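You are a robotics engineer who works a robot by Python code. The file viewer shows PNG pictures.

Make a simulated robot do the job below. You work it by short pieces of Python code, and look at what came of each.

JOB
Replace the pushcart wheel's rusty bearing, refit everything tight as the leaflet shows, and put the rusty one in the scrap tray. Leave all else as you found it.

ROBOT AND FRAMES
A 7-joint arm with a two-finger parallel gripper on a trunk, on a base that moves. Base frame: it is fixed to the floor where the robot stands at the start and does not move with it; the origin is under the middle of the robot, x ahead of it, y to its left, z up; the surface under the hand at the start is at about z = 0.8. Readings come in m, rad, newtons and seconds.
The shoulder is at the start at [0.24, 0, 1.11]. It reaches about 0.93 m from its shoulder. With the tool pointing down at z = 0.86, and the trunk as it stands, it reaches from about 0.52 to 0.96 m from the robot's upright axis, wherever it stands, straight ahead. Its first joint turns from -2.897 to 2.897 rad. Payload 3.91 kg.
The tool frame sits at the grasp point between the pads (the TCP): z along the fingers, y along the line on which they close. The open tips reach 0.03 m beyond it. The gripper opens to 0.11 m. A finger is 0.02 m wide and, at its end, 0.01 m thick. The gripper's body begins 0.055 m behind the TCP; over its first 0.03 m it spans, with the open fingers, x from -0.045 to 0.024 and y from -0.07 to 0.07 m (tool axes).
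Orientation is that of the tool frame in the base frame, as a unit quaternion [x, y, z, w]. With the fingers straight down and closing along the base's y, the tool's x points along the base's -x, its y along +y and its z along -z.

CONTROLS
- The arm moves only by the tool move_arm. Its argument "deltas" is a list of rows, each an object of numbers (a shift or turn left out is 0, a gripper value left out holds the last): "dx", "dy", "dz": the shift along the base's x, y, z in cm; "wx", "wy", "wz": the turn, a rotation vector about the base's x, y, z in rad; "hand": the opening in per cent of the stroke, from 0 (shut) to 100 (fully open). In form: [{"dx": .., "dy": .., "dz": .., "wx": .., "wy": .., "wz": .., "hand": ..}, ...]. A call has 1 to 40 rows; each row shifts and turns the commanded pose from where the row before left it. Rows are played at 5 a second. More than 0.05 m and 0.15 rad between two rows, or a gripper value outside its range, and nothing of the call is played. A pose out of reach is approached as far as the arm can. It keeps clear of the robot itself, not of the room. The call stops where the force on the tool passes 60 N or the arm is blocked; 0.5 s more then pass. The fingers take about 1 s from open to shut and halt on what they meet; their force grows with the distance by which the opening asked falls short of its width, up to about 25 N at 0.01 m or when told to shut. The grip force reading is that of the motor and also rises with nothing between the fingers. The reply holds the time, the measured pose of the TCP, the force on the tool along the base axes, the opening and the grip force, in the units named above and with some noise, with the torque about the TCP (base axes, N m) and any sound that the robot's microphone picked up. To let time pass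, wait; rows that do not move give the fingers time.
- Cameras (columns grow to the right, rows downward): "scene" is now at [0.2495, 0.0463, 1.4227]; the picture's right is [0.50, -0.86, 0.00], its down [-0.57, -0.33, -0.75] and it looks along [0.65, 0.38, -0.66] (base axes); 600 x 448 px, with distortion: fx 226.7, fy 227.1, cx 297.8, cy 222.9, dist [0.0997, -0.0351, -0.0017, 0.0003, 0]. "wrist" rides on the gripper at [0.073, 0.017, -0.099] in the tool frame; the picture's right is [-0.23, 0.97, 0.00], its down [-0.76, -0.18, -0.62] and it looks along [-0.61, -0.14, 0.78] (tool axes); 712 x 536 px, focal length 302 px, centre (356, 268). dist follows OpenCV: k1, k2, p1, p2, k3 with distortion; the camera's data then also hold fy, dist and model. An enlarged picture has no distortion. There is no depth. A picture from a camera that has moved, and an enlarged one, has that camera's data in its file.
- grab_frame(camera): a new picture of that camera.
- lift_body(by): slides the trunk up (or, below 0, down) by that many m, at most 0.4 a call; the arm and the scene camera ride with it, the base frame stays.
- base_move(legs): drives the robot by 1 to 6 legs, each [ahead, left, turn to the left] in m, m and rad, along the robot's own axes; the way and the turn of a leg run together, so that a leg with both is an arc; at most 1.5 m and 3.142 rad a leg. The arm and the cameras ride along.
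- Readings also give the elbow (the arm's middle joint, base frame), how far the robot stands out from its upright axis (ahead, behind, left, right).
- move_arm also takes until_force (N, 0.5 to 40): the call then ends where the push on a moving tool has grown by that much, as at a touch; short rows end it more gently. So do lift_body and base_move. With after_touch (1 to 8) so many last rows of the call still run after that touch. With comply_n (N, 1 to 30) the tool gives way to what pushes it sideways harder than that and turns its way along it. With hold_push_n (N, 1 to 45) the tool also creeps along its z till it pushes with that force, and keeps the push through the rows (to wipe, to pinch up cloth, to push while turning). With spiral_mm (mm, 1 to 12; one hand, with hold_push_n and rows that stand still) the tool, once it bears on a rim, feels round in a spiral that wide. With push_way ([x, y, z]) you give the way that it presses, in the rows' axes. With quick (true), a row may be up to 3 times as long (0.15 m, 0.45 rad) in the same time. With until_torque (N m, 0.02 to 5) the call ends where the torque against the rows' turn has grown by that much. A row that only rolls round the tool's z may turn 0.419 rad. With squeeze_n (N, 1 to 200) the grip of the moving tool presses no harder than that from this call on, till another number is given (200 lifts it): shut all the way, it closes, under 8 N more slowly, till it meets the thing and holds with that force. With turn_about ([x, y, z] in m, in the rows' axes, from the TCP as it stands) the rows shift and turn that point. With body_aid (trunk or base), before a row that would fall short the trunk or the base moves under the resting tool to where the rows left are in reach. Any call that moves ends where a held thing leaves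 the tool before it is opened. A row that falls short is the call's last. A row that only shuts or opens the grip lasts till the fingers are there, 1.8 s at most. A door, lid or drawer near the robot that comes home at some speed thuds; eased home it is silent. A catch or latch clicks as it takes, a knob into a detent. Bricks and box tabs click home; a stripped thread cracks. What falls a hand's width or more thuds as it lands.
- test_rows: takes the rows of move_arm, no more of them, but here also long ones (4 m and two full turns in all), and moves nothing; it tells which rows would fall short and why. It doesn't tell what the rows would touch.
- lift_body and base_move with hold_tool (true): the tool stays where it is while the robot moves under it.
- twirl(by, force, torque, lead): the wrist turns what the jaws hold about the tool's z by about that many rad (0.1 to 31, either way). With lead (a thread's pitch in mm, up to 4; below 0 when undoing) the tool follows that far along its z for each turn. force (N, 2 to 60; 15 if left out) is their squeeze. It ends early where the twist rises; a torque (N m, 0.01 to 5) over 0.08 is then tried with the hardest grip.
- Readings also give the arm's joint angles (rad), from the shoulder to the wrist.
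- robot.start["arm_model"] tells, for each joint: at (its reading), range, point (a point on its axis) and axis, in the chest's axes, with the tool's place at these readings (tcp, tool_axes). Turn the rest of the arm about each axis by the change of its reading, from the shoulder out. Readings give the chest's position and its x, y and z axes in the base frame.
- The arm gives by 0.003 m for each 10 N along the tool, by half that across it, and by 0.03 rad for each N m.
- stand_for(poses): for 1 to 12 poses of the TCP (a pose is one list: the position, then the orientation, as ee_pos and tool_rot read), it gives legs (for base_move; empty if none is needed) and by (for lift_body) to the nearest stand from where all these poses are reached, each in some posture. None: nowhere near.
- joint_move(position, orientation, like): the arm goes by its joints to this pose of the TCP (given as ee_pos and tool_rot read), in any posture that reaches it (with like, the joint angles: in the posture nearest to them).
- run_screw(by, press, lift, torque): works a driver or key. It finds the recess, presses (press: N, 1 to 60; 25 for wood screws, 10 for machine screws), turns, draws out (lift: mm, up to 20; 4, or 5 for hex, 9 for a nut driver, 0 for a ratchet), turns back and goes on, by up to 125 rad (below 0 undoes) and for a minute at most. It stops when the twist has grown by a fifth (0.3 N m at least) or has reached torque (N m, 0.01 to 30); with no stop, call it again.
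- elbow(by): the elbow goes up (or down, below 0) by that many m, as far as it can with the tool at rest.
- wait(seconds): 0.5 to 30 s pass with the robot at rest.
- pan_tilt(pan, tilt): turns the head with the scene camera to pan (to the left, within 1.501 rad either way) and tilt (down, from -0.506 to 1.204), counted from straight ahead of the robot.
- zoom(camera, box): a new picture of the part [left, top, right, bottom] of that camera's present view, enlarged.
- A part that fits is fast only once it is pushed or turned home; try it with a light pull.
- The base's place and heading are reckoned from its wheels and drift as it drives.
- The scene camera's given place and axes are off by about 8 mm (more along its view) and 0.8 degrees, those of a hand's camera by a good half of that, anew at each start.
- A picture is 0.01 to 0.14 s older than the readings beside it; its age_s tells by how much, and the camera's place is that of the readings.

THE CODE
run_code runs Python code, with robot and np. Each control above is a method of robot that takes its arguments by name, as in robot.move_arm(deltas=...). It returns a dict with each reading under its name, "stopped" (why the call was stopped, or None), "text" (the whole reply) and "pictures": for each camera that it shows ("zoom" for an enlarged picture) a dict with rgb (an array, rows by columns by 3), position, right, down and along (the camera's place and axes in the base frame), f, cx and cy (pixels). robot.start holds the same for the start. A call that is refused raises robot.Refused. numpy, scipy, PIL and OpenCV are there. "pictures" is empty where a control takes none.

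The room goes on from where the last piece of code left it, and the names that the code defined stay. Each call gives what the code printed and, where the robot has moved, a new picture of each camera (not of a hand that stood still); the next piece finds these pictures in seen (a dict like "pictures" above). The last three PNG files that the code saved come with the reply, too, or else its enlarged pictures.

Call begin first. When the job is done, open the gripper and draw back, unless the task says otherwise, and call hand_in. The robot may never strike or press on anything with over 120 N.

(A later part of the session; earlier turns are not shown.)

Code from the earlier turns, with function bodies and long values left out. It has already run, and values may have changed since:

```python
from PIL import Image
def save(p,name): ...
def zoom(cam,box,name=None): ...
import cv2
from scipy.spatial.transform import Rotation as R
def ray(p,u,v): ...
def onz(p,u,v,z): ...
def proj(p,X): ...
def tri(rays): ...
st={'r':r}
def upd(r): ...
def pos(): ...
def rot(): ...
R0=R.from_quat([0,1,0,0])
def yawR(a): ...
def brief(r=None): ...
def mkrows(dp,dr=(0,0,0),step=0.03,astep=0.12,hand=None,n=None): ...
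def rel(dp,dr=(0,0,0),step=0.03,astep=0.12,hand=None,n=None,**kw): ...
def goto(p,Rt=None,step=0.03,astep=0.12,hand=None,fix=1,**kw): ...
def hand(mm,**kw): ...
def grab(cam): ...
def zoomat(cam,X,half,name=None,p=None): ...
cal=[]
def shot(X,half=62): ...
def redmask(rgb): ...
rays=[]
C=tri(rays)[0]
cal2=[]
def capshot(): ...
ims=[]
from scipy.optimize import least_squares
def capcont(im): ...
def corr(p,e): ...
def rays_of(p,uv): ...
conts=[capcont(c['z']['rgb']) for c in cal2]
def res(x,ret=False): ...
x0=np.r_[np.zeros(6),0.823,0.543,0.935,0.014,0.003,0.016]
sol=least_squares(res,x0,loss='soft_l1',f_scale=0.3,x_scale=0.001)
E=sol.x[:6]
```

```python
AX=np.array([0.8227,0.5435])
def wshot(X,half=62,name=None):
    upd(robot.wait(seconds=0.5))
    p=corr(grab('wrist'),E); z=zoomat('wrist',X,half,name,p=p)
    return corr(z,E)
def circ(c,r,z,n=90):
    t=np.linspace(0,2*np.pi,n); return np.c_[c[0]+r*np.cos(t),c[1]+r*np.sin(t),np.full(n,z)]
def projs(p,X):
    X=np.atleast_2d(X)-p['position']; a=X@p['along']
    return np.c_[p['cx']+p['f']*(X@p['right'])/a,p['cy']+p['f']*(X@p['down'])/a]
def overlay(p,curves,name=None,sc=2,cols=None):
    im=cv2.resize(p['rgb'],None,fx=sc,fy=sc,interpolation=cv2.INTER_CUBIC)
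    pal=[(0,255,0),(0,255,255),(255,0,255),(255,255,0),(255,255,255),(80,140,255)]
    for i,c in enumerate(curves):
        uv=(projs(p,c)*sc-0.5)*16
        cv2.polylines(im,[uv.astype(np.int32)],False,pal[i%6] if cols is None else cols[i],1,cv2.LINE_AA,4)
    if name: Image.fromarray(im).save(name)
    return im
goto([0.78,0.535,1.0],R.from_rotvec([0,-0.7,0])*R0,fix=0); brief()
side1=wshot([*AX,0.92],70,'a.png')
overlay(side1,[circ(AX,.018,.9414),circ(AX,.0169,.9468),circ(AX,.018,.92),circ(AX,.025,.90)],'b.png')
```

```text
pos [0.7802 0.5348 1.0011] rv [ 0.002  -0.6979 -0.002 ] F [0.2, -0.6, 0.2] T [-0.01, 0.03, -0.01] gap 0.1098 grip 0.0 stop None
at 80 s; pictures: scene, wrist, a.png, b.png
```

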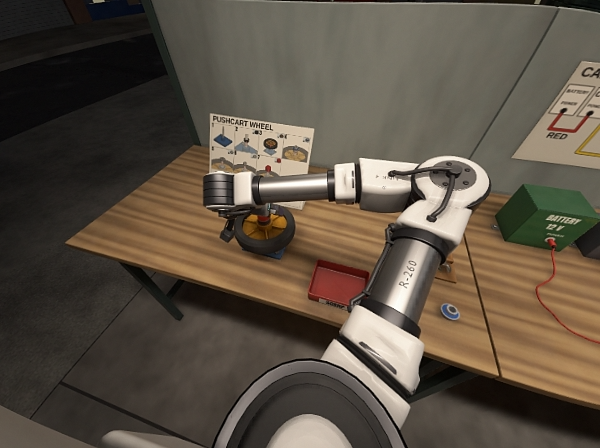

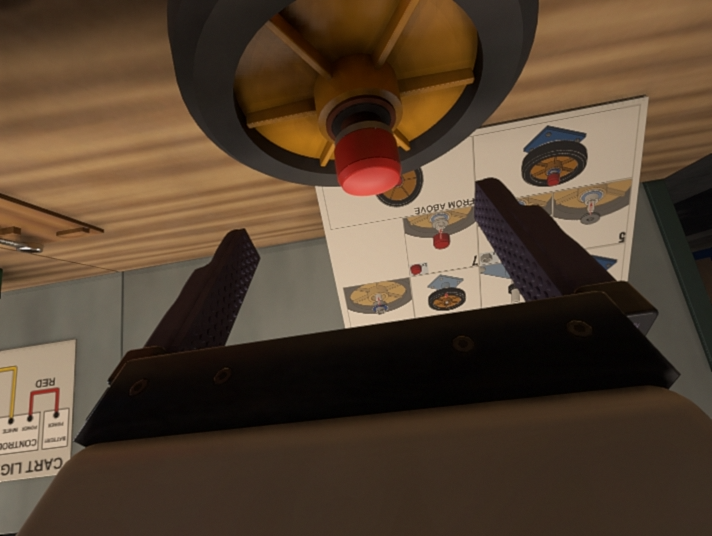

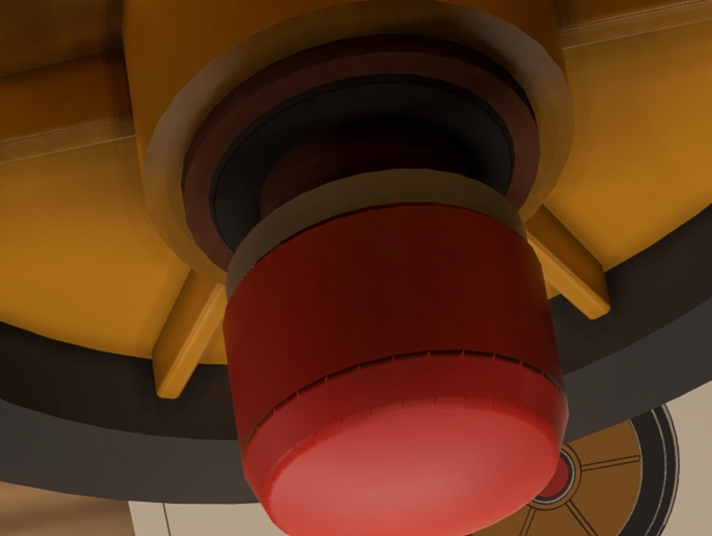

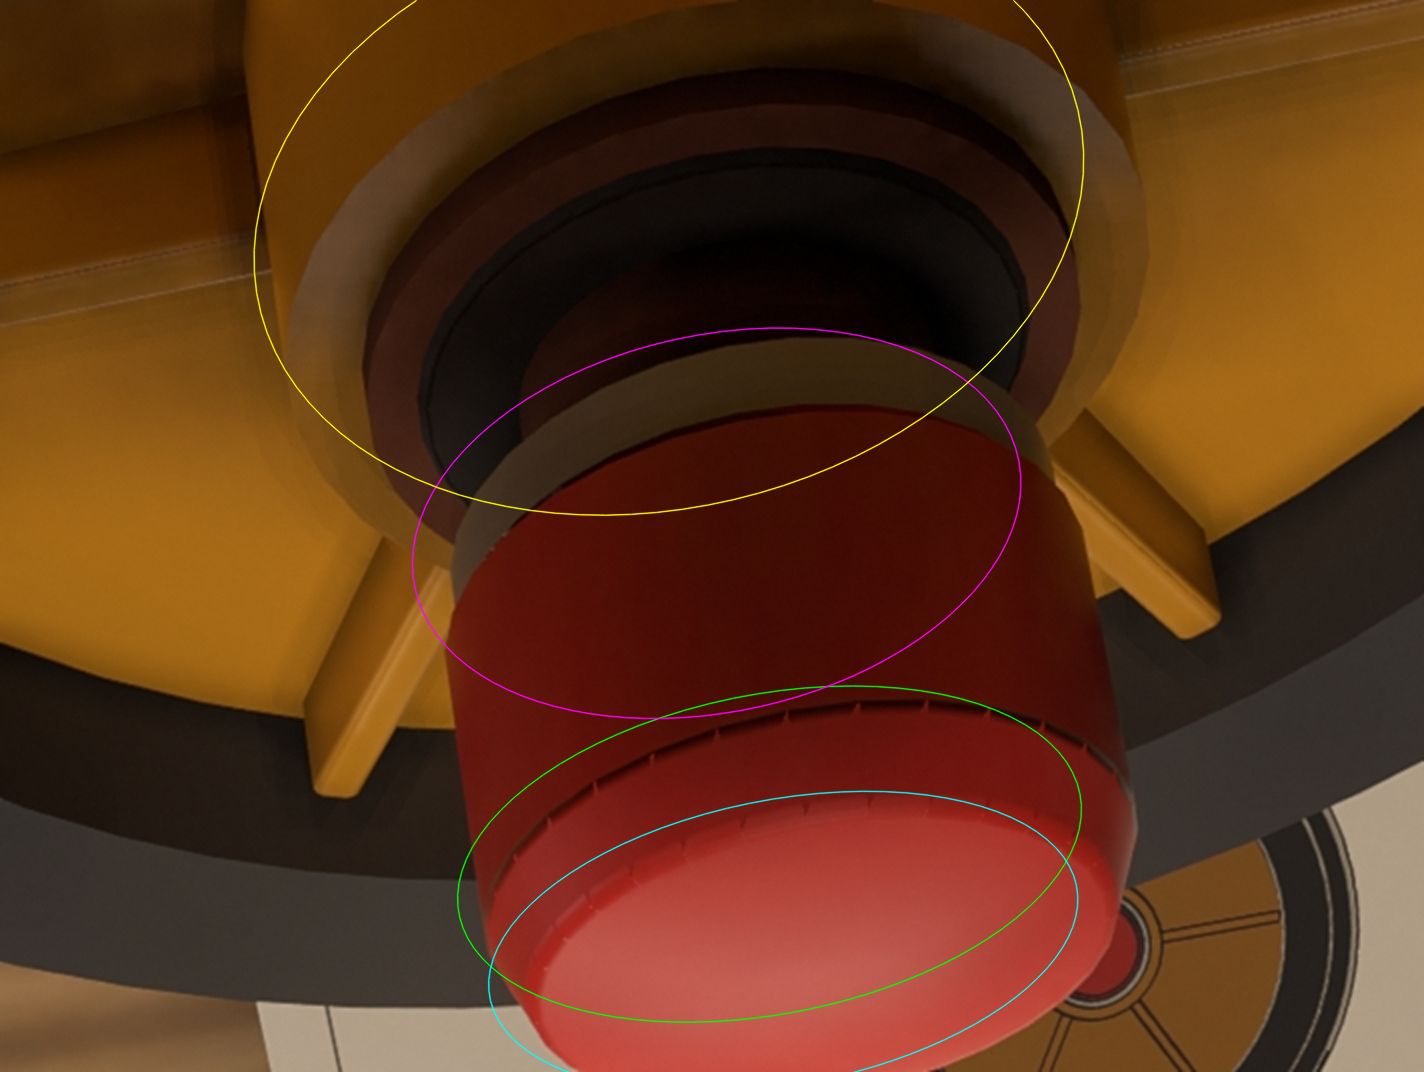

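```python
C=np.array([*AX,0.944])
capshot()
goto([0.79,0.50,1.0],R.from_rotvec([0,0,0.7])*R.from_rotvec([0,-0.6,0])*R0,fix=0); capshot()
goto([0.80,0.58,1.0],R.from_rotvec([0,0,-0.8])*R.from_rotvec([0,-0.6,0])*R0,fix=0); capshot()
goto([*AX,1.03],R0,fix=0); capshot()
conts=[capcont(c['z']['rgb']) for c in cal2]
AM=robot.start['arm_model']
def jac(r):
    q=np.array(r['joint angles'])-np.array(AM['at'])
    Rc=np.eye(3);t=np.zeros(3);ax=[];pt=[]
    for i in range(7):
        a=Rc@np.array(AM['axis'][i]);p=Rc@np.array(AM['point'][i])+t
        ax.append(a);pt.append(p)
        Ri=R.from_rotvec(a/np.linalg.norm(a)*q[i]).as_matrix()
        Rc=Ri@Rc; t=Ri@(t-p)+p
    ch=np.array(r['chest position']);A=np.array(r['chest axes']).T
    return (A@np.array(ax).T).T,(A@np.array(pt).T).T+ch, A@(Rc@np.array(AM['tcp'])+t)+ch
for c in cal2:
    c['J']=jac(c['r'])
print([np.round((c['J'][2]-c['r']['ee_pos'])*1000,1) for c in cal2[::3]])
def jcorr(p,J,dq):
    w=J[0].T@dq; v=sum(np.cross(J[0][i],p['position']-J[1][i])*dq[i] for i in range(7))
    Rm=R.from_rotvec(w).as_matrix();q=dict(p);q['position']=p['position']+v
    for k in('right','down','along'): q[k]=Rm@p[k]
    return q
def res2(x,ret=False,sj=0.003):
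    e=x[:6];cx,cy,zt,r1,dz,r2=x[6:12];dq=x[12:19]
    out=[]
    for c,uv in zip(cal2,conts):
        q=jcorr(corr(c['z'],e),c['J'],dq); q['f']=q['f']*(1+x[19])
        o,d=rays_of(q,uv)
        best=None
        for t in np.linspace(0,1,5):
            z=zt-dz*t;r=r1+(r2-r1)*t
            P=o+d*((z-o[2])/d[:,2])[:,None]
            dd=np.hypot(P[:,0]-cx,P[:,1]-cy)-r
            best=dd if best is None else np.minimum(best,dd)
        out.append(best*1000*abs(d[:,2].mean())/np.linalg.norm(d.mean(0)))
    if ret: return out
    return np.concatenate(out+[e[:3]/0.004,e[3:]/0.007,dq/sj,[x[19]/0.001]])
for sj in (1e-6,0.004):
    s2=least_squares(res2,np.r_[sol.x,np.zeros(8)],loss='soft_l1',f_scale=0.3,x_scale=0.001,kwargs=dict(sj=sj))
    print(s2.x*1000)
    print([round(float(np.sqrt(np.median(o**2))),2) for o in res2(s2.x,True)])
for c in cal2: print(c['r']['joint angles'])
```

```text
[array([-1.1,  0.7, -0.1]), array([-1.3,  1.9, -0.9]), array([-0.8, -1. , -0.2]), array([-1.1, -1.9, -0.2]), array([ 0.3,  0.3, -1.1]), array([ 2.1,  1.5, -0.5]), array([ 0.4, -0.7,  1.6])]
[ -0.0848   0.1017   0.0907  -1.5371  -0.6215  -9.2119 822.6046 543.3941
 946.7675  16.4325   7.6593  17.9771   0.      -0.       0.      -0.
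  -0.      -0.       0.      -0.314 ]
[0.39, 0.46, 0.42, 0.22, 0.36, 0.24, 0.34, 0.32, 0.65, 0.9, 0.41, 0.29, 0.31, 0.59, 0.29, 0.18, 0.36, 2.18, 2.77, 0.78, 0.82]
[ -0.2129  -0.2457  -0.3072  -3.7478   1.7839 -13.7701 823.8958 544.9395
 945.614   16.5078   7.2661  18.0166   0.9673  -4.9778   1.371   -4.0619
   0.0123  -5.6923   0.4695  -0.2094]
[0.24, 0.52, 0.34, 0.28, 0.29, 0.27, 0.28, 0.32, 0.65, 0.67, 0.44, 0.23, 0.21, 0.54, 0.16, 0.17, 0.34, 2.31, 1.82, 0.88, 0.89]
[0.368, 1.73, -1.477, 1.637, -1.407, 1.653, -1.866]
[0.295, 1.773, -1.461, 1.396, -1.391, 1.712, -2.023]
[0.098, 1.78, -1.484, 1.258, -1.393, 1.709, -1.957]
[0.504, 1.772, -1.422, 1.552, -1.367, 1.723, -2.07]
[0.346, 1.862, -1.37, 1.522, -1.286, 1.775, -1.915]
[0.504, 1.639, -1.36, 1.721, -1.375, 1.489, -1.909]
[0.211, 1.855, -1.614, 1.504, -1.37, 1.833, -1.874]
[0.44, 1.855, -1.517, 1.871, -1.632, 1.489, -1.695]
[0.304, 1.738, -1.489, 1.422, -1.183, 1.78, -1.979]
[0.367, 1.709, -1.464, 1.628, -1.426, 1.669, -2.665]
[0.377, 1.789, -1.538, 1.641, -1.351, 1.593, -1.075]
[0.374, 1.838, -1.585, 1.632, -1.307, 1.546, -0.323]
[0.377, 1.897, -1.637, 1.637, -1.255, 1.482, 0.436]
[0.368, 1.916, -1.656, 1.634, -1.23, 1.47, 1.19]
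[0.365, 1.953, -1.524, 1.562, -1.189, 1.616, 1.164]
[0.356, 1.833, -1.408, 1.555, -1.306, 1.73, -0.335]
[0.354, 1.756, -1.379, 1.585, -1.381, 1.752, -1.878]
[0.482, 1.836, -1.562, 2.213, -2.042, 1.543, -1.365]
[0.805, 1.747, -1.494, 2.227, -1.827, 1.084, -2.3]
[0.112, 1.881, -1.688, 1.73, -1.698, 1.838, -0.792]
[0.365, 1.744, -1.422, 1.62, -1.393, 1.707, -1.871]
at 89 s; pictures: scene, wrist, 159_zoom.png, 163_zoom.png, 167_zoom.png
```

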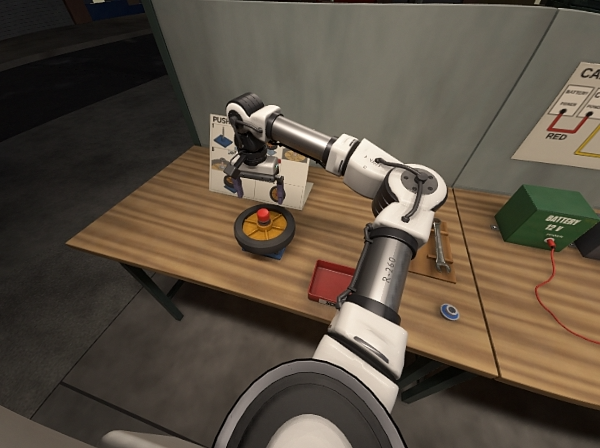

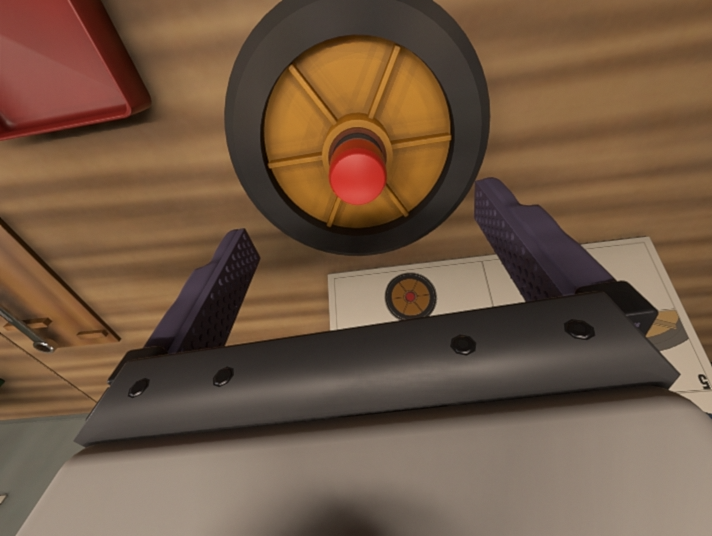

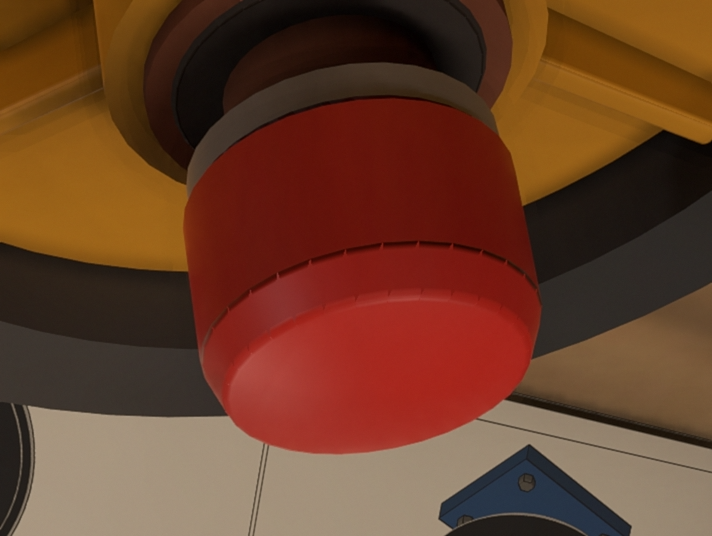

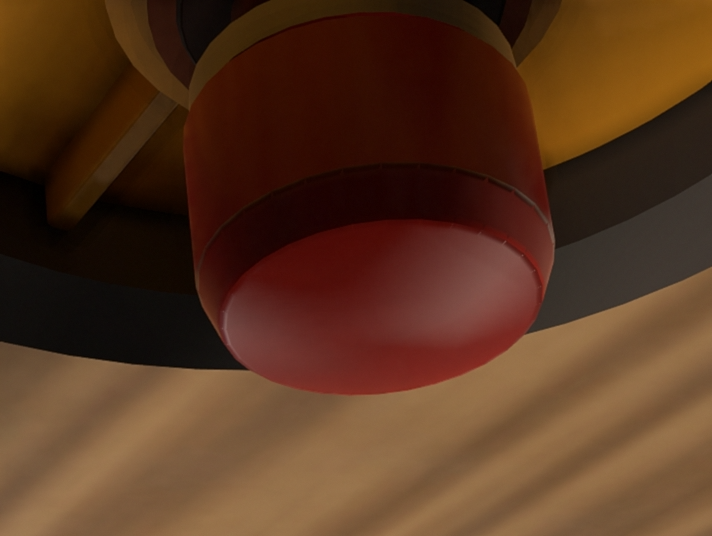

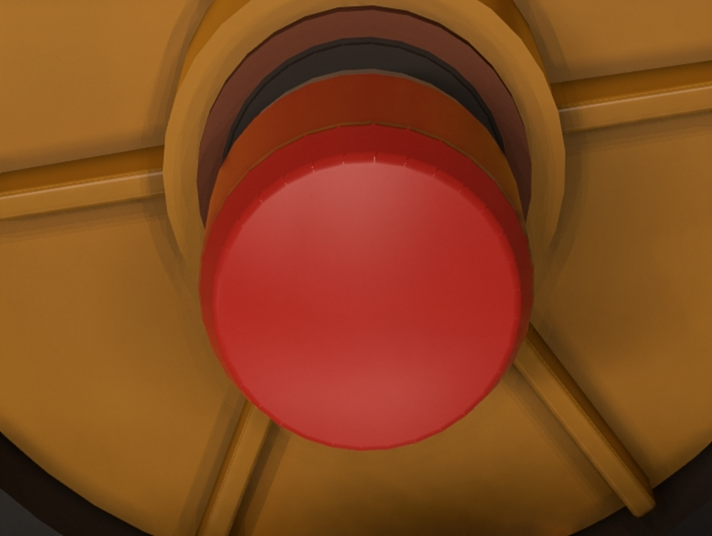

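```python
def capfit(z,zt=0.9468):
    uv=capcont(z['rgb']);o,d=rays_of(z,uv)
    def f(x):
        best=None
        for t in np.linspace(0,1,5):
            zz=x[2]-0.0054*t;r=0.0169+0.0011*t
            P=o+d*((zz-o[2])/d[:,2])[:,None]
            dd=np.hypot(P[:,0]-x[0],P[:,1]-x[1])-r
            best=dd if best is None else np.minimum(best,dd)
        return np.r_[best*1000,(x[2]-zt)*1e5]
    return least_squares(f,[*AX,zt],loss='soft_l1',f_scale=0.2,x_scale=.001).x
for d in [(0,0,0),(0,0,0),(0.001,0,0),(0.001,0,0),(0.001,0,0),(-0.001,0,0),(-0.001,0,0),(-0.001,0,0),(0,0.001,0),(0,0.001,0),(0,-0.001,0),(0,-0.001,0),(0,0,-0.002),(0,0,0.002)]:
    r=rel(d); 
    z=corr(zoom('wrist',[296,130,420,224]),E)
    print(d,pos(),r['tool_rot'],z['position'],capfit(z)[:2]*1000,r['joint angles'])
Image.fromarray(z['rgb'][::4,::4]).save('a.png')
```

```text
(0, 0, 0) [0.8218 0.5439 1.0301] [-0.003, 1.0, 0.002, 0.002] [0.7474 0.5584 1.1289] [821.4928 542.5463] [0.365, 1.744, -1.422, 1.62, -1.395, 1.707, -1.871]
(0, 0, 0) [0.8218 0.5439 1.0302] [-0.002, 1.0, 0.002, 0.002] [0.7474 0.5584 1.1289] [821.47   542.5609] [0.365, 1.744, -1.422, 1.62, -1.395, 1.707, -1.871]
(0.001, 0, 0) [0.8225 0.5429 1.0301] [-0.002, 1.0, 0.002, 0.002] [0.7484 0.5584 1.1305] [821.7574 542.7765] [0.365, 1.744, -1.422, 1.616, -1.395, 1.707, -1.874]
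(0.001, 0, 0) [0.8234 0.5429 1.03  ] [-0.002, 1.0, 0.002, 0.002] [0.7519 0.5586 1.1288] [823.7875 543.1998] [0.363, 1.744, -1.422, 1.611, -1.395, 1.707, -1.878]
(0.001, 0, 0) [0.8255 0.5422 1.0293] [-0.002, 1.0, 0.002, 0.002] [0.7526 0.5583 1.1296] [823.334 543.491] [0.363, 1.744, -1.422, 1.607, -1.396, 1.707, -1.881]
(-0.001, 0, 0) [0.8233 0.5434 1.0297] [-0.002, 1.0, 0.002, 0.002] [0.7517 0.5601 1.1294] [822.717 544.304] [0.361, 1.744, -1.424, 1.607, -1.396, 1.707, -1.88]
(-0.001, 0, 0) [0.8239 0.5433 1.0306] [-0.002, 1.0, 0.0, 0.0] [0.7514 0.559  1.1313] [823.2445 543.1713] [0.36, 1.744, -1.422, 1.604, -1.389, 1.712, -1.88]
(-0.001, 0, 0) [0.8222 0.5433 1.0301] [-0.002, 1.0, 0.0, -0.001] [0.7493 0.5611 1.1306] [822.1089 544.7836] [0.36, 1.744, -1.422, 1.609, -1.388, 1.712, -1.876]
(0, 0.001, 0) [0.8222 0.5433 1.0302] [-0.003, 1.0, 0.0, -0.001] [0.7493 0.5612 1.1307] [822.1281 544.8223] [0.36, 1.744, -1.422, 1.609, -1.388, 1.712, -1.876]
(0, 0.001, 0) [0.8218 0.5445 1.0303] [-0.003, 1.0, 0.0, -0.001] [0.7495 0.5609 1.1318] [823.0768 543.7544] [0.358, 1.744, -1.422, 1.607, -1.388, 1.712, -1.874]
(0, -0.001, 0) [0.8219 0.5445 1.0304] [-0.002, 1.0, 0.0, -0.001] [0.7496 0.5608 1.1318] [823.1445 543.6915] [0.358, 1.744, -1.422, 1.607, -1.388, 1.712, -1.874]
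(0, -0.001, 0) [0.8219 0.5446 1.03  ] [-0.002, 1.0, 0.0, -0.001] [0.7506 0.5598 1.1309] [823.5296 544.2756] [0.361, 1.744, -1.422, 1.609, -1.388, 1.712, -1.876]
(0, 0, -0.002) [0.8231 0.5438 1.0277] [-0.003, 1.0, 0.0, -0.001] [0.7489 0.5591 1.1293] [821.3664 543.495 ] [0.361, 1.742, -1.424, 1.611, -1.389, 1.71, -1.876]
(0, 0, 0.002) [0.8223 0.5441 1.0294] [-0.002, 1.0, 0.0, -0.001] [0.7504 0.5605 1.1302] [822.9764 544.8341] [0.361, 1.744, -1.422, 1.609, -1.388, 1.712, -1.876]
at 95 s; pictures: scene, wrist, a.png
```

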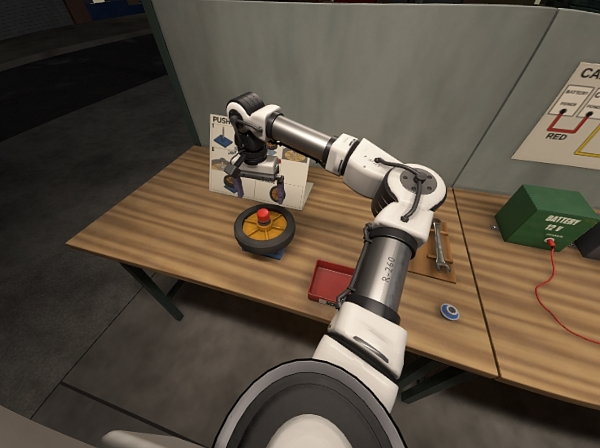

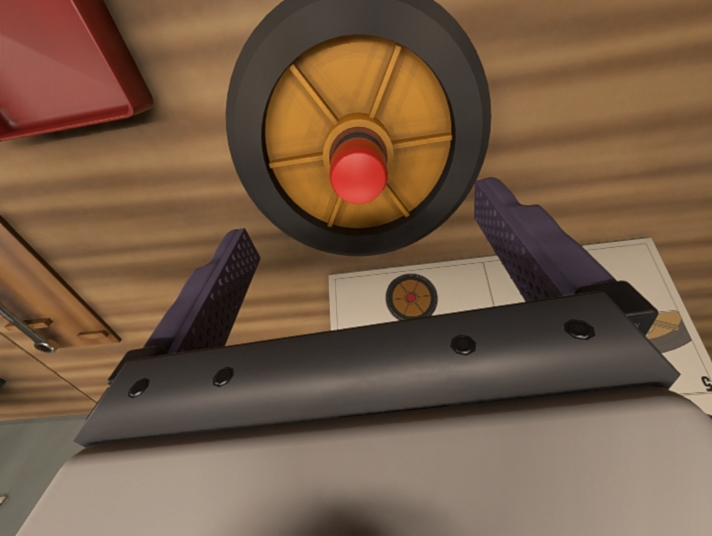

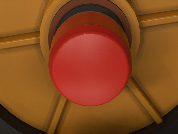

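```python
allv=cal+cal2
Pc=np.mean([R.from_quat(c['r']['tool_rot']).inv().apply(c['p']['position']-c['r']['ee_pos']) for c in allv],0)
def camR(p):
    U,_,Vt=np.linalg.svd(np.array([p['right'],p['down'],p['along']]).T);return R.from_matrix(U@Vt)
Rs=R.concatenate([R.from_quat(c['r']['tool_rot']).inv()*camR(c['p']) for c in allv]); Rc=Rs.mean()
print(Pc,Rc.as_matrix().T,(Rs*Rc.inv()).as_rotvec().std(0))
# pose tracking
st['p']=pos();st['R']=rot()
def track(r,dp=None,dr=None):
    upd(r)
    if dp is None or r['stopped'] or np.linalg.norm(st['p']+dp-pos())>0.004:
        st['p']=pos();st['R']=rot()
    else:
        st['p']=st['p']+dp; st['R']=R.from_rotvec(dr)*st['R']
        if np.linalg.norm(dp)>0.004:
            st['p']=st['p']+0.25*(pos()-st['p'])
        if np.linalg.norm(dp)>0.004 or np.linalg.norm(dr)>0.05:
            st['R']=R.from_rotvec(0.3*(rot()*st['R'].inv()).as_rotvec())*st['R']
    return r
def rel(dp,dr=(0,0,0),step=0.03,astep=0.12,hand=None,n=None,**kw):
    rows=mkrows(dp,dr,step,astep,hand,n)
    for i in range(0,len(rows),40):
        r=robot.move_arm(deltas=rows[i:i+40],**kw)
        if r['stopped']: print('STOP',r['stopped']);break
    return track(r,np.array(dp,float),np.array(dr,float))
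def goto(p,Rt=None,step=0.03,astep=0.12,hand=None,**kw):
    dp=np.array(p,float)-st['p']; dr=np.zeros(3) if Rt is None else (Rt*st['R'].inv()).as_rotvec()
    return rel(dp,dr,step,astep,hand,**kw)
def wait(s=0.5): return upd(robot.wait(seconds=s))
def mount(p,P=None,Rt=None):
    # camera data from a tool pose and the calibrated mount
    P=st['p'] if P is None else P; Rt=st['R'] if Rt is None else Rt
    q=dict(p);q['position']=P+Rt.apply(Pc);M=(Rt*Rc).as_matrix();q['right'],q['down'],q['along']=M.T
    return corr(q,E)
WP=dict(f=301.6,cx=356.,cy=268.,rgb=np.zeros((536,712,3),np.uint8))
def wshot(X,half=62,name=None,w=0.5):
    if w: wait(w)
    z=zoomat('wrist',X,half,name,p=mount(WP))
    q=mount(z);q['P']=st['p'].copy();q['R']=st['R'];q['raw']=corr(z,E);q['r']=st['r']
    return q
hand(0); brief()
goto([*AX,0.99],R0); 
zc=wshot(st['p']+[0,0,-0.03],62,'a.png')
tip=np.array([[-.01,-.01,-.03],[.01,-.01,-.03],[.01,.01,-.03],[-.01,.01,-.03],[-.01,-.01,-.03]])+st['p']
overlay(zc,[tip,np.array([[-.01,0,-.03],[-.01,0,0.0]])+st['p'],circ(AX,.0169,.9468)],'a.png')
r=rel([0,0,-0.025],step=0.001,until_force=2); brief(); print(r['text'])
wait(1);brief()
rel([0,0,0.03]);
```

```text
[ 0.0731  0.0167 -0.099 ] [[-0.2275  0.9738 -0.    ]
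 [-0.7614 -0.1779 -0.6234]
 [-0.6071 -0.1418  0.7819]] [0.0014 0.0015 0.0015]
pos [0.8223 0.5441 1.0295] rv [0.    0.002 0.004] F [0.1, 0.6, 0.8] T [0.03, -0.01, -0.01] gap 0.0001 grip 19.8 stop None
STOP stopped in row 12: the force on the tool changed by as much as was asked; the commanded pose now lies on the row's line, as far along as the tool got
pos [0.8229 0.5429 0.981 ] rv [ 0.    -0.004  0.   ] F [-0.2, 0.1, 1.0] T [-0.01, 0.01, 0.02] gap 0.0001 grip 18.9 stop stopped in row 12: the force on the tool changed by as much as was asked; the commanded pose now lies on the row's line, as far along as the tool got
time_s: 100.6
ee_pos: [0.8229, 0.5429, 0.981]
tool_rot: [0.0, 1.0, 0.0, 0.002]
ft_force: [-0.2, 0.1, 1.0]
ft_torque: [-0.01, 0.01, 0.02]
finger_gap: 0.0001
grasp_force: 18.9
joint angles: [0.374, 1.682, -1.489, 1.651, -1.454, 1.644, -1.861]
elbow: [0.6893, 0.2096, 1.155]
joints allow a turn about the tool's z of: [4.887, -1.047]
trunk travel left (down, up): [-0.627, 0.056]
robot x, y, heading: [0.1013, 0.3067, 0.0]
stands out: [0.765, 0.34, 0.34, 0.34]
chest position: [0.2409, 0.31, 1.1106]
chest axes: [[1.0, -0.0053, 0.0], [0.0053, 1.0, 0.0], [0.0, 0.0, 1.0]]
head pan, tilt: [0.251, 0.799]
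stopped in row 12: the force on the tool changed by as much as was asked; the commanded pose now lies on the row's line, as far along as the tool got
pos [0.8229 0.543  0.981 ] rv [ 0.    -0.004  0.   ] F [0.9, 0.4, -0.7] T [-0.02, -0.01, 0.02] gap 0.0001 grip 20.3 stop None
at 102 s; pictures: scene, wrist, a.png
```

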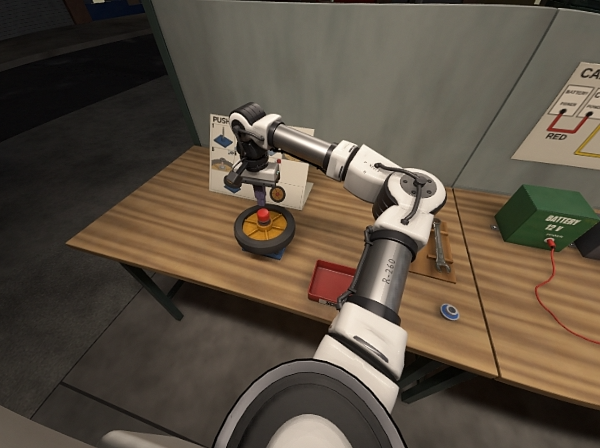

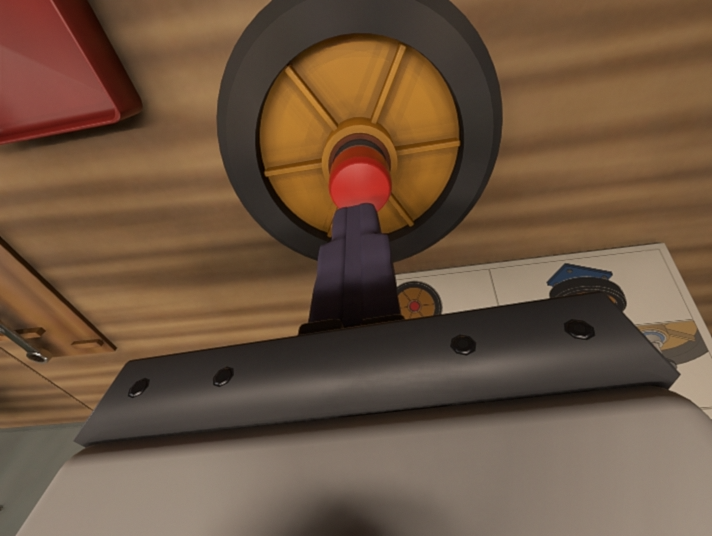

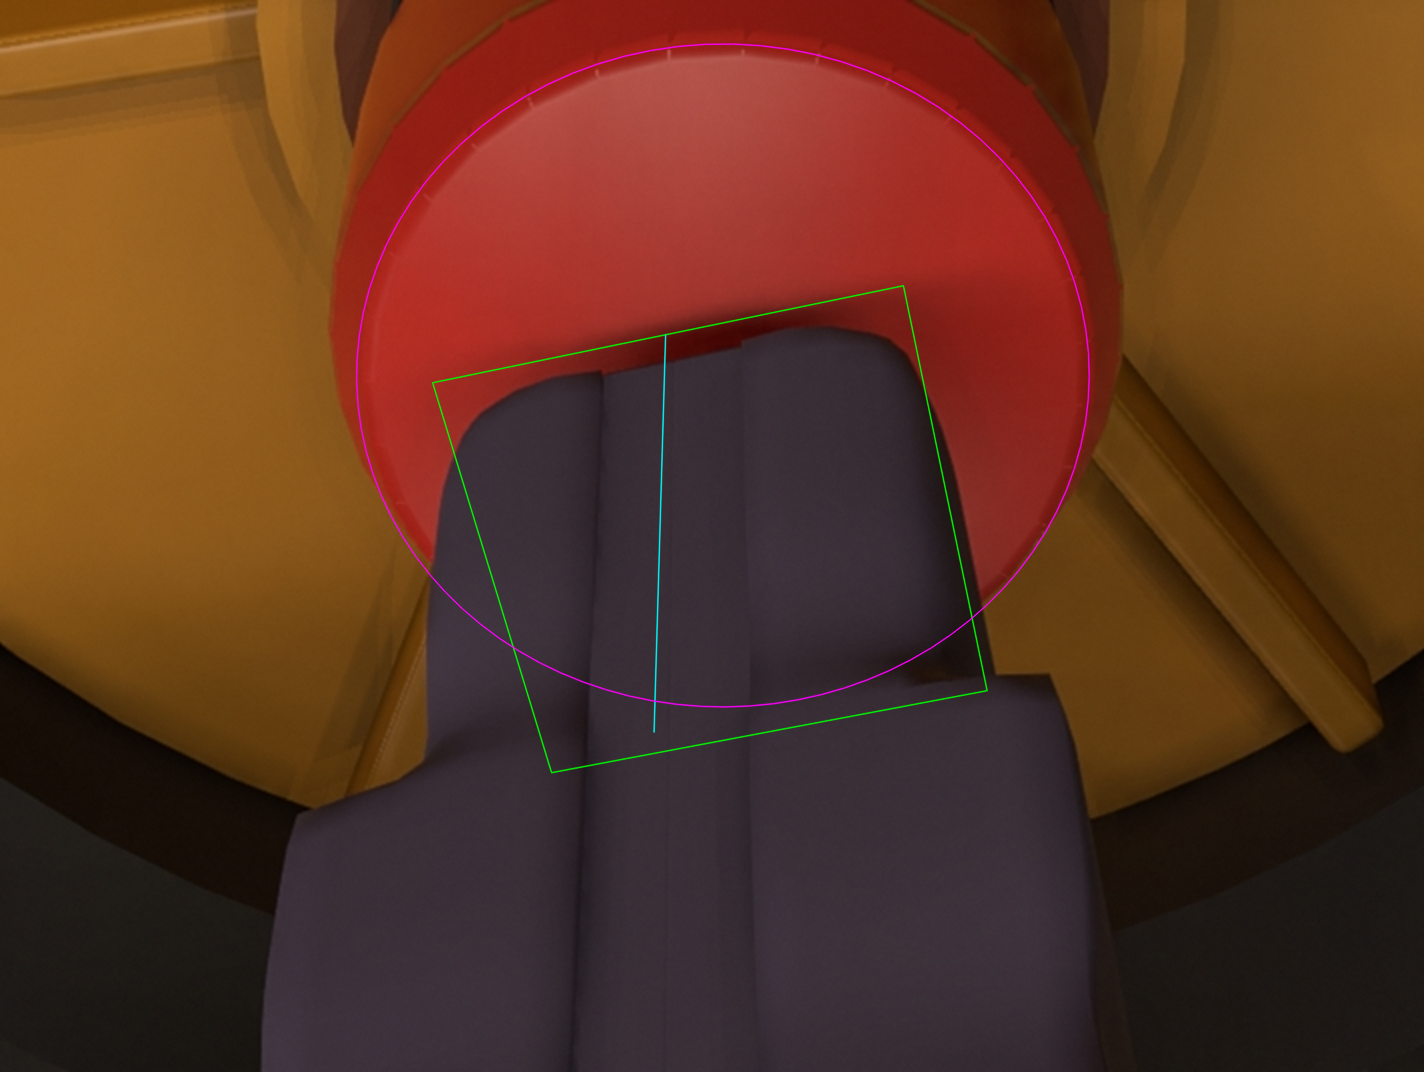

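```python
goto([*AX,0.986],R0)
r=rel([0,0,-0.016],step=0.0007,until_force=4); brief()
wait(1);brief()
for i in range(3):
    rel([0,0,0.001]); wait(0.6); brief()
goto([*AX,1.0],R0)
```

```text
STOP stopped in row 11: the force on the tool changed by as much as was asked; the commanded pose now lies on the row's line, as far along as the tool got
pos [0.8228 0.5435 0.9803] rv [ 0.    -0.004  0.   ] F [0.3, 0.6, -0.7] T [-0.02, -0.01, 0.01] gap 0.0001 grip 19.8 stop stopped in row 11: the force on the tool changed by as much as was asked; the commanded pose now lies on the row's line, as far along as the tool got
pos [0.8215 0.543  0.9798] rv [ 0.    -0.004  0.   ] F [0.3, -1.2, 0.0] T [-0.01, -0.04, 0.03] gap 0.0001 grip 19.9 stop None
pos [0.8208 0.5442 0.9812] rv [ 0.    -0.004 -0.002] F [-0.7, -0.6, -0.4] T [-0.01, -0.01, 0.04] gap 0.0001 grip 19.3 stop None
pos [0.8208 0.544  0.9826] rv [ 0.    -0.004  0.   ] F [-0.6, -0.3, -0.1] T [0.01, 0.01, 0.0] gap 0.0001 grip 20.1 stop None
pos [0.822  0.5431 0.9829] rv [ 0.    -0.004  0.   ] F [0.4, 0.2, 0.1] T [0.0, 0.02, -0.02] gap 0.0001 grip 19.0 stop None
at 111 s; pictures: scene, wrist
```

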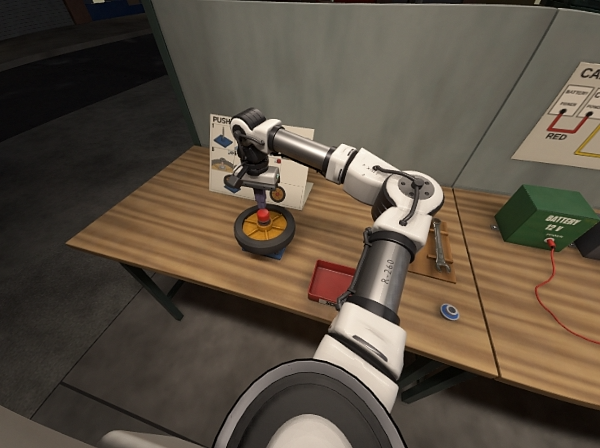

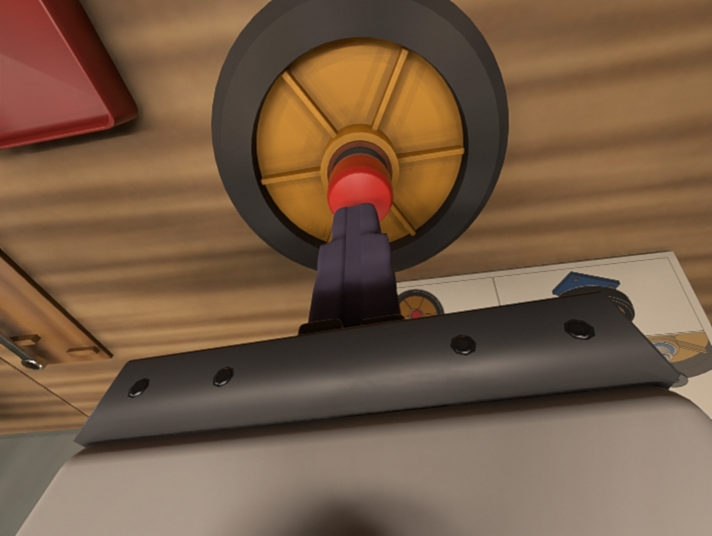

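```python
use=[i for i in range(len(cal2)) if i not in (17,18,19)]
def res3(x,ret=False):
    e=x[:6];cx,cy,zt,r1,dz,r2=x[6:12]
    out=[]
    for i in use:
        c=cal2[i];uv=conts[i]
        z0=dict(c['z'])
        # average the two noisy pose reports
        Rt=R.from_quat(c['r']['tool_rot']); pA=c['r']['ee_pos']+Rt.apply(Pc)
        z0['position']=0.5*(pA+z0['position'])
        o,d=rays_of(corr(z0,e),uv)
        best=None
        for t in np.linspace(0,1,5):
            z=zt-dz*t;r=r1+(r2-r1)*t
            P=o+d*((z-o[2])/d[:,2])[:,None]
            dd=np.hypot(P[:,0]-cx,P[:,1]-cy)-r
            best=dd if best is None else np.minimum(best,dd)
        out.append(best*1000)
    if ret: return out
    return np.concatenate(out+[e[:3]/0.003*4,e[3:]/0.005*4,[(zt-0.950)*2e4]])
s3=least_squares(res3,sol.x,loss='soft_l1',f_scale=0.6,x_scale=0.001)
print(s3.x*1000);print([round(float(np.sqrt(np.median(o**2))),2) for o in res3(s3.x,True)])
goto([*AX,1.03],R0); goto([0.84,0.32,1.03],R0); goto([0.84,0.32,0.86],R0)
r=rel([0,0,-0.04],step=0.001,until_force=4); brief()
rel([0,0,0.12]); hand(60)
```

```text
[ -1.4944   1.4603  -1.4167   0.11     4.9464  -5.6492 822.1472 543.6332
 949.9725  15.7345   7.7245  18.1298]
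[0.33, 0.47, 0.46, 0.2, 0.43, 0.28, 0.59, 0.28, 0.22, 0.89, 0.21, 0.65, 0.25, 0.39, 0.28, 0.37, 0.29, 0.32]
STOP stopped in row 33: the force on the tool changed by as much as was asked; the commanded pose now lies on the row's line, as far along as the tool got
pos [0.8396 0.3198 0.8295] rv [-0.002  0.002  0.   ] F [-0.3, -0.7, -0.3] T [0.02, 0.02, 0.0] gap 0.0001 grip 19.8 stop stopped in row 33: the force on the tool changed by as much as was asked; the commanded pose now lies on the row's line, as far along as the tool got
at 125 s; pictures: scene, wrist
```

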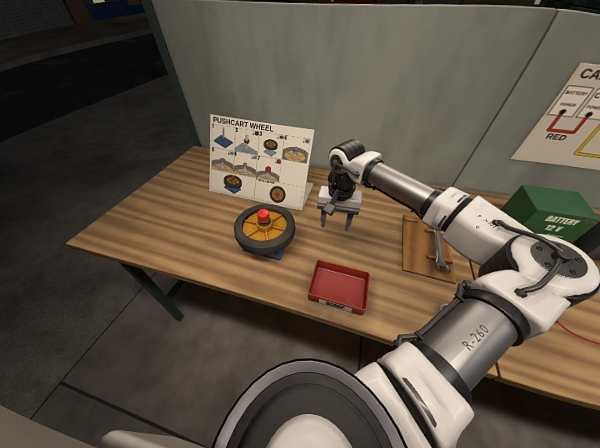

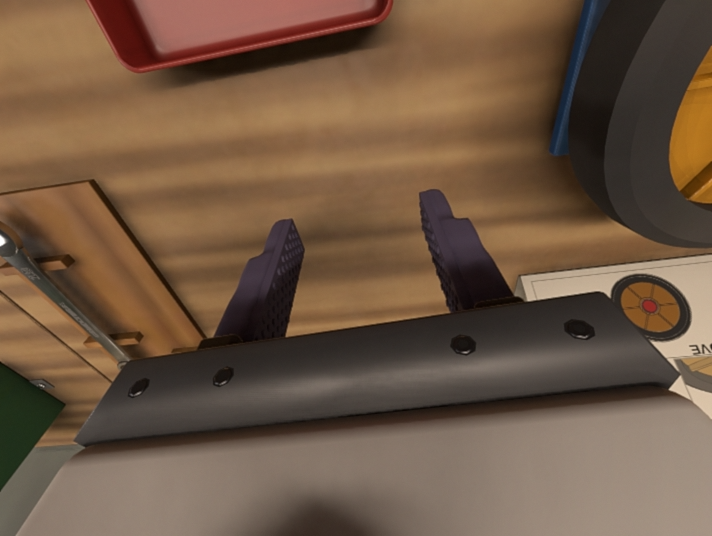

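```python
E=s3.x[:6].copy(); AX=np.array([0.8222,0.5436])
raw=dict(cal2[18]['z']); sv=corr(raw,E)
def fitcirc(p,pts,c=None,r=None,z=None,x0=None):
    # fit a level circle to pixel points; give any of centre c, radius r, height z
    o,d=rays_of(p,pts)
    def un(x):
        return (x[:2] if c is None else np.array(c)),(x[2] if r is None else r),(x[3] if z is None else z)
    def f(x):
        cc,rr,zz=un(x);P=o+d*((zz-o[2])/d[:,2])[:,None]
        return np.r_[(np.hypot(P[:,0]-cc[0],P[:,1]-cc[1])-rr)*1000,(x-x0_)*1e-3]
    P=o+d*(((z or 0.92)-o[2])/d[:,2])[:,None]
    x0_=np.array(x0 if x0 is not None else [*P[:,:2].mean(0),r or 0.015,z or 0.92])
    s=least_squares(f,x0_,x_scale=.001);cc,rr,zz=un(s.x)
    return np.r_[cc,rr,zz],float(np.sqrt(np.mean(s.fun[:-4]**2)))
s1=corr(dict(cal2[17]['z']),E)
# side1 was stored with the old correction: rebuild its camera from the next shot at the same pose
s1b=dict(side1); 
for k in('position','right','down','along'): s1b[k]=s1[k]
s1b['position']=s1['position']
a,_=fitcirc(s1b,[(245,448),(275,410),(325,380),(395,357),(463,352),(520,363),(558,388)],r=0.018,z=0.943);print(a,_)
c=a[:2]
print('capbottom',fitcirc(s1b,[(245,275),(280,245),(340,215),(410,203),(470,212)],c=c,r=0.018))
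print('washer bottom',fitcirc(s1b,[(229,268),(260,222),(330,182),(410,169),(470,178),(515,212)],c=c))
print('flange top outer',fitcirc(s1b,[(185,195),(220,122),(300,70),(390,52),(470,66),(530,118),(540,155)],c=c))
print('flange bottom outer',fitcirc(s1b,[(182,185),(220,107),(300,53),(390,34),(470,48),(525,98)],c=c))
print('hub top outer',fitcirc(s1b,[(143,175),(180,90),(280,22),(380,0),(470,14),(550,62),(575,125),(560,180),(165,245)],c=c))
print('collar base',fitcirc(s1b,[(260,200),(275,160),(320,133),(380,118),(430,122)],c=c))
overlay(s1b,[circ(c,.018,.943),circ(c,.0157,.950)],'a.png')
```

```text
[0.8228 0.5455 0.018  0.943 ] 0.3085788229866654
capbottom (array([0.8228, 0.5455, 0.018 , 0.9254]), 0.1517628870525241)
washer bottom (array([0.8228, 0.5455, 0.0177, 0.9208]), 0.05845763794612543)
flange top outer (array([0.8228, 0.5455, 0.0212, 0.9094]), 0.10113512369438316)
flange bottom outer (array([0.8228, 0.5455, 0.0212, 0.9073]), 0.17699561661510002)
hub top outer (array([0.8228, 0.5455, 0.0258, 0.9073]), 0.25168932224764684)
collar base (array([0.8228, 0.5455, 0.0126, 0.9102]), 0.3054853986601956)
at 125 s; pictures: a.png
```

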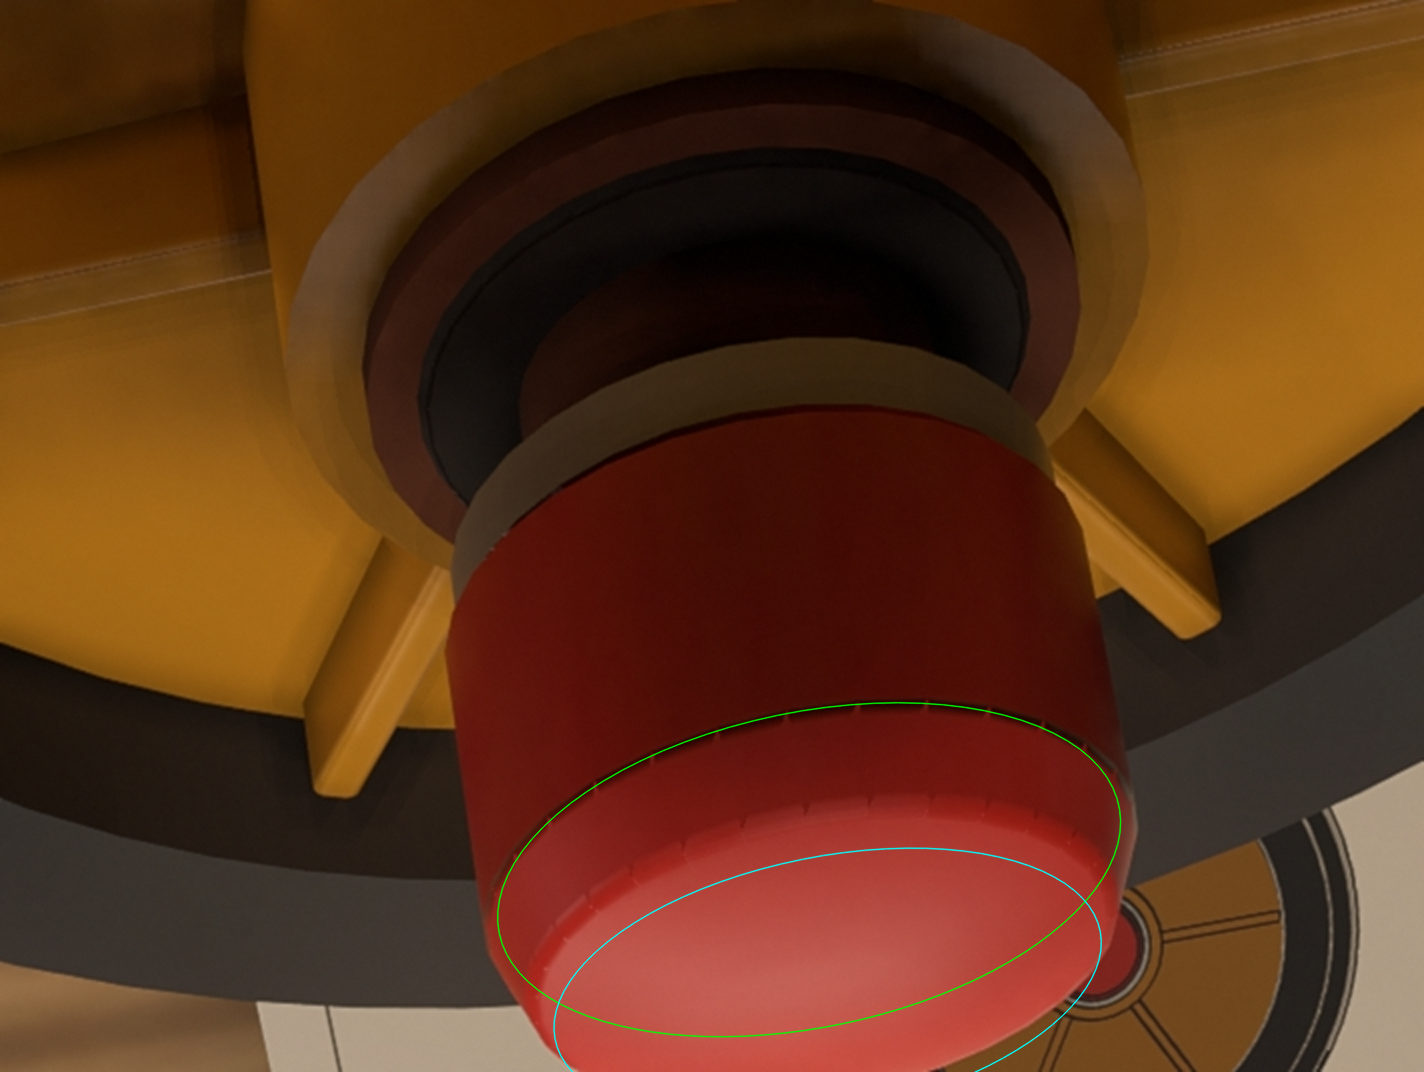

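```python
goto([0.84,0.32,1.03],R0); goto([*AX,1.03],R0); goto([*AX,0.9595],R0,step=0.015)
z=wshot([*AX,0.94],70); overlay(z,[circ(AX,.0181,.9423),circ(AX,.0157,.950),circ(AX,.0258,.908)],'a.png')
hand(0); wait(0.6); brief()
for i in range(8):
    rel([0,0,0.002],step=0.001); brief()
    if st['r']['ft_force'][2]<-35: break
```

```text
pos [0.8215 0.5439 0.9597] rv [ 0.006 -0.004  0.002] F [0.4, 3.8, 0.2] T [-0.04, -0.04, 0.0] gap 0.0374 grip 25.0 stop None
pos [0.8215 0.5439 0.9597] rv [ 0.004 -0.002  0.002] F [0.1, 2.9, -4.7] T [0.0, 0.02, 0.01] gap 0.0374 grip 25.2 stop None
pos [0.8215 0.5439 0.9597] rv [ 0.004 -0.002  0.002] F [-0.8, 1.0, -8.6] T [0.02, -0.03, 0.0] gap 0.0374 grip 24.9 stop None
pos [0.8221 0.5447 0.9649] rv [ 0.006 -0.004  0.002] F [0.3, 0.2, 0.4] T [-0.01, -0.01, 0.0] gap 0.0374 grip 24.8 stop None
pos [0.8211 0.5433 0.9669] rv [ 0.006 -0.004  0.002] F [0.2, -0.7, -0.7] T [0.0, 0.03, -0.02] gap 0.0374 grip 25.0 stop None
pos [0.8208 0.5437 0.9693] rv [ 0.006 -0.004  0.002] F [0.8, 0.5, -0.2] T [-0.02, -0.05, 0.0] gap 0.0374 grip 24.8 stop None
pos [0.8218 0.542  0.9718] rv [ 0.006 -0.004  0.002] F [0.2, -0.3, -0.8] T [0.07, -0.04, 0.01] gap 0.0374 grip 25.0 stop None
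pos [0.8205 0.5428 0.9734] rv [ 0.006 -0.004  0.002] F [0.3, 0.5, 0.0] T [-0.03, 0.0, -0.03] gap 0.0374 grip 0.4 stop None
pos [0.8223 0.543  0.9766] rv [ 0.006 -0.002  0.002] F [-0.6, -0.1, 0.7] T [0.02, -0.01, 0.0] gap 0.0368 grip 25.5 stop None
at 137 s; pictures: scene, wrist, a.png
```

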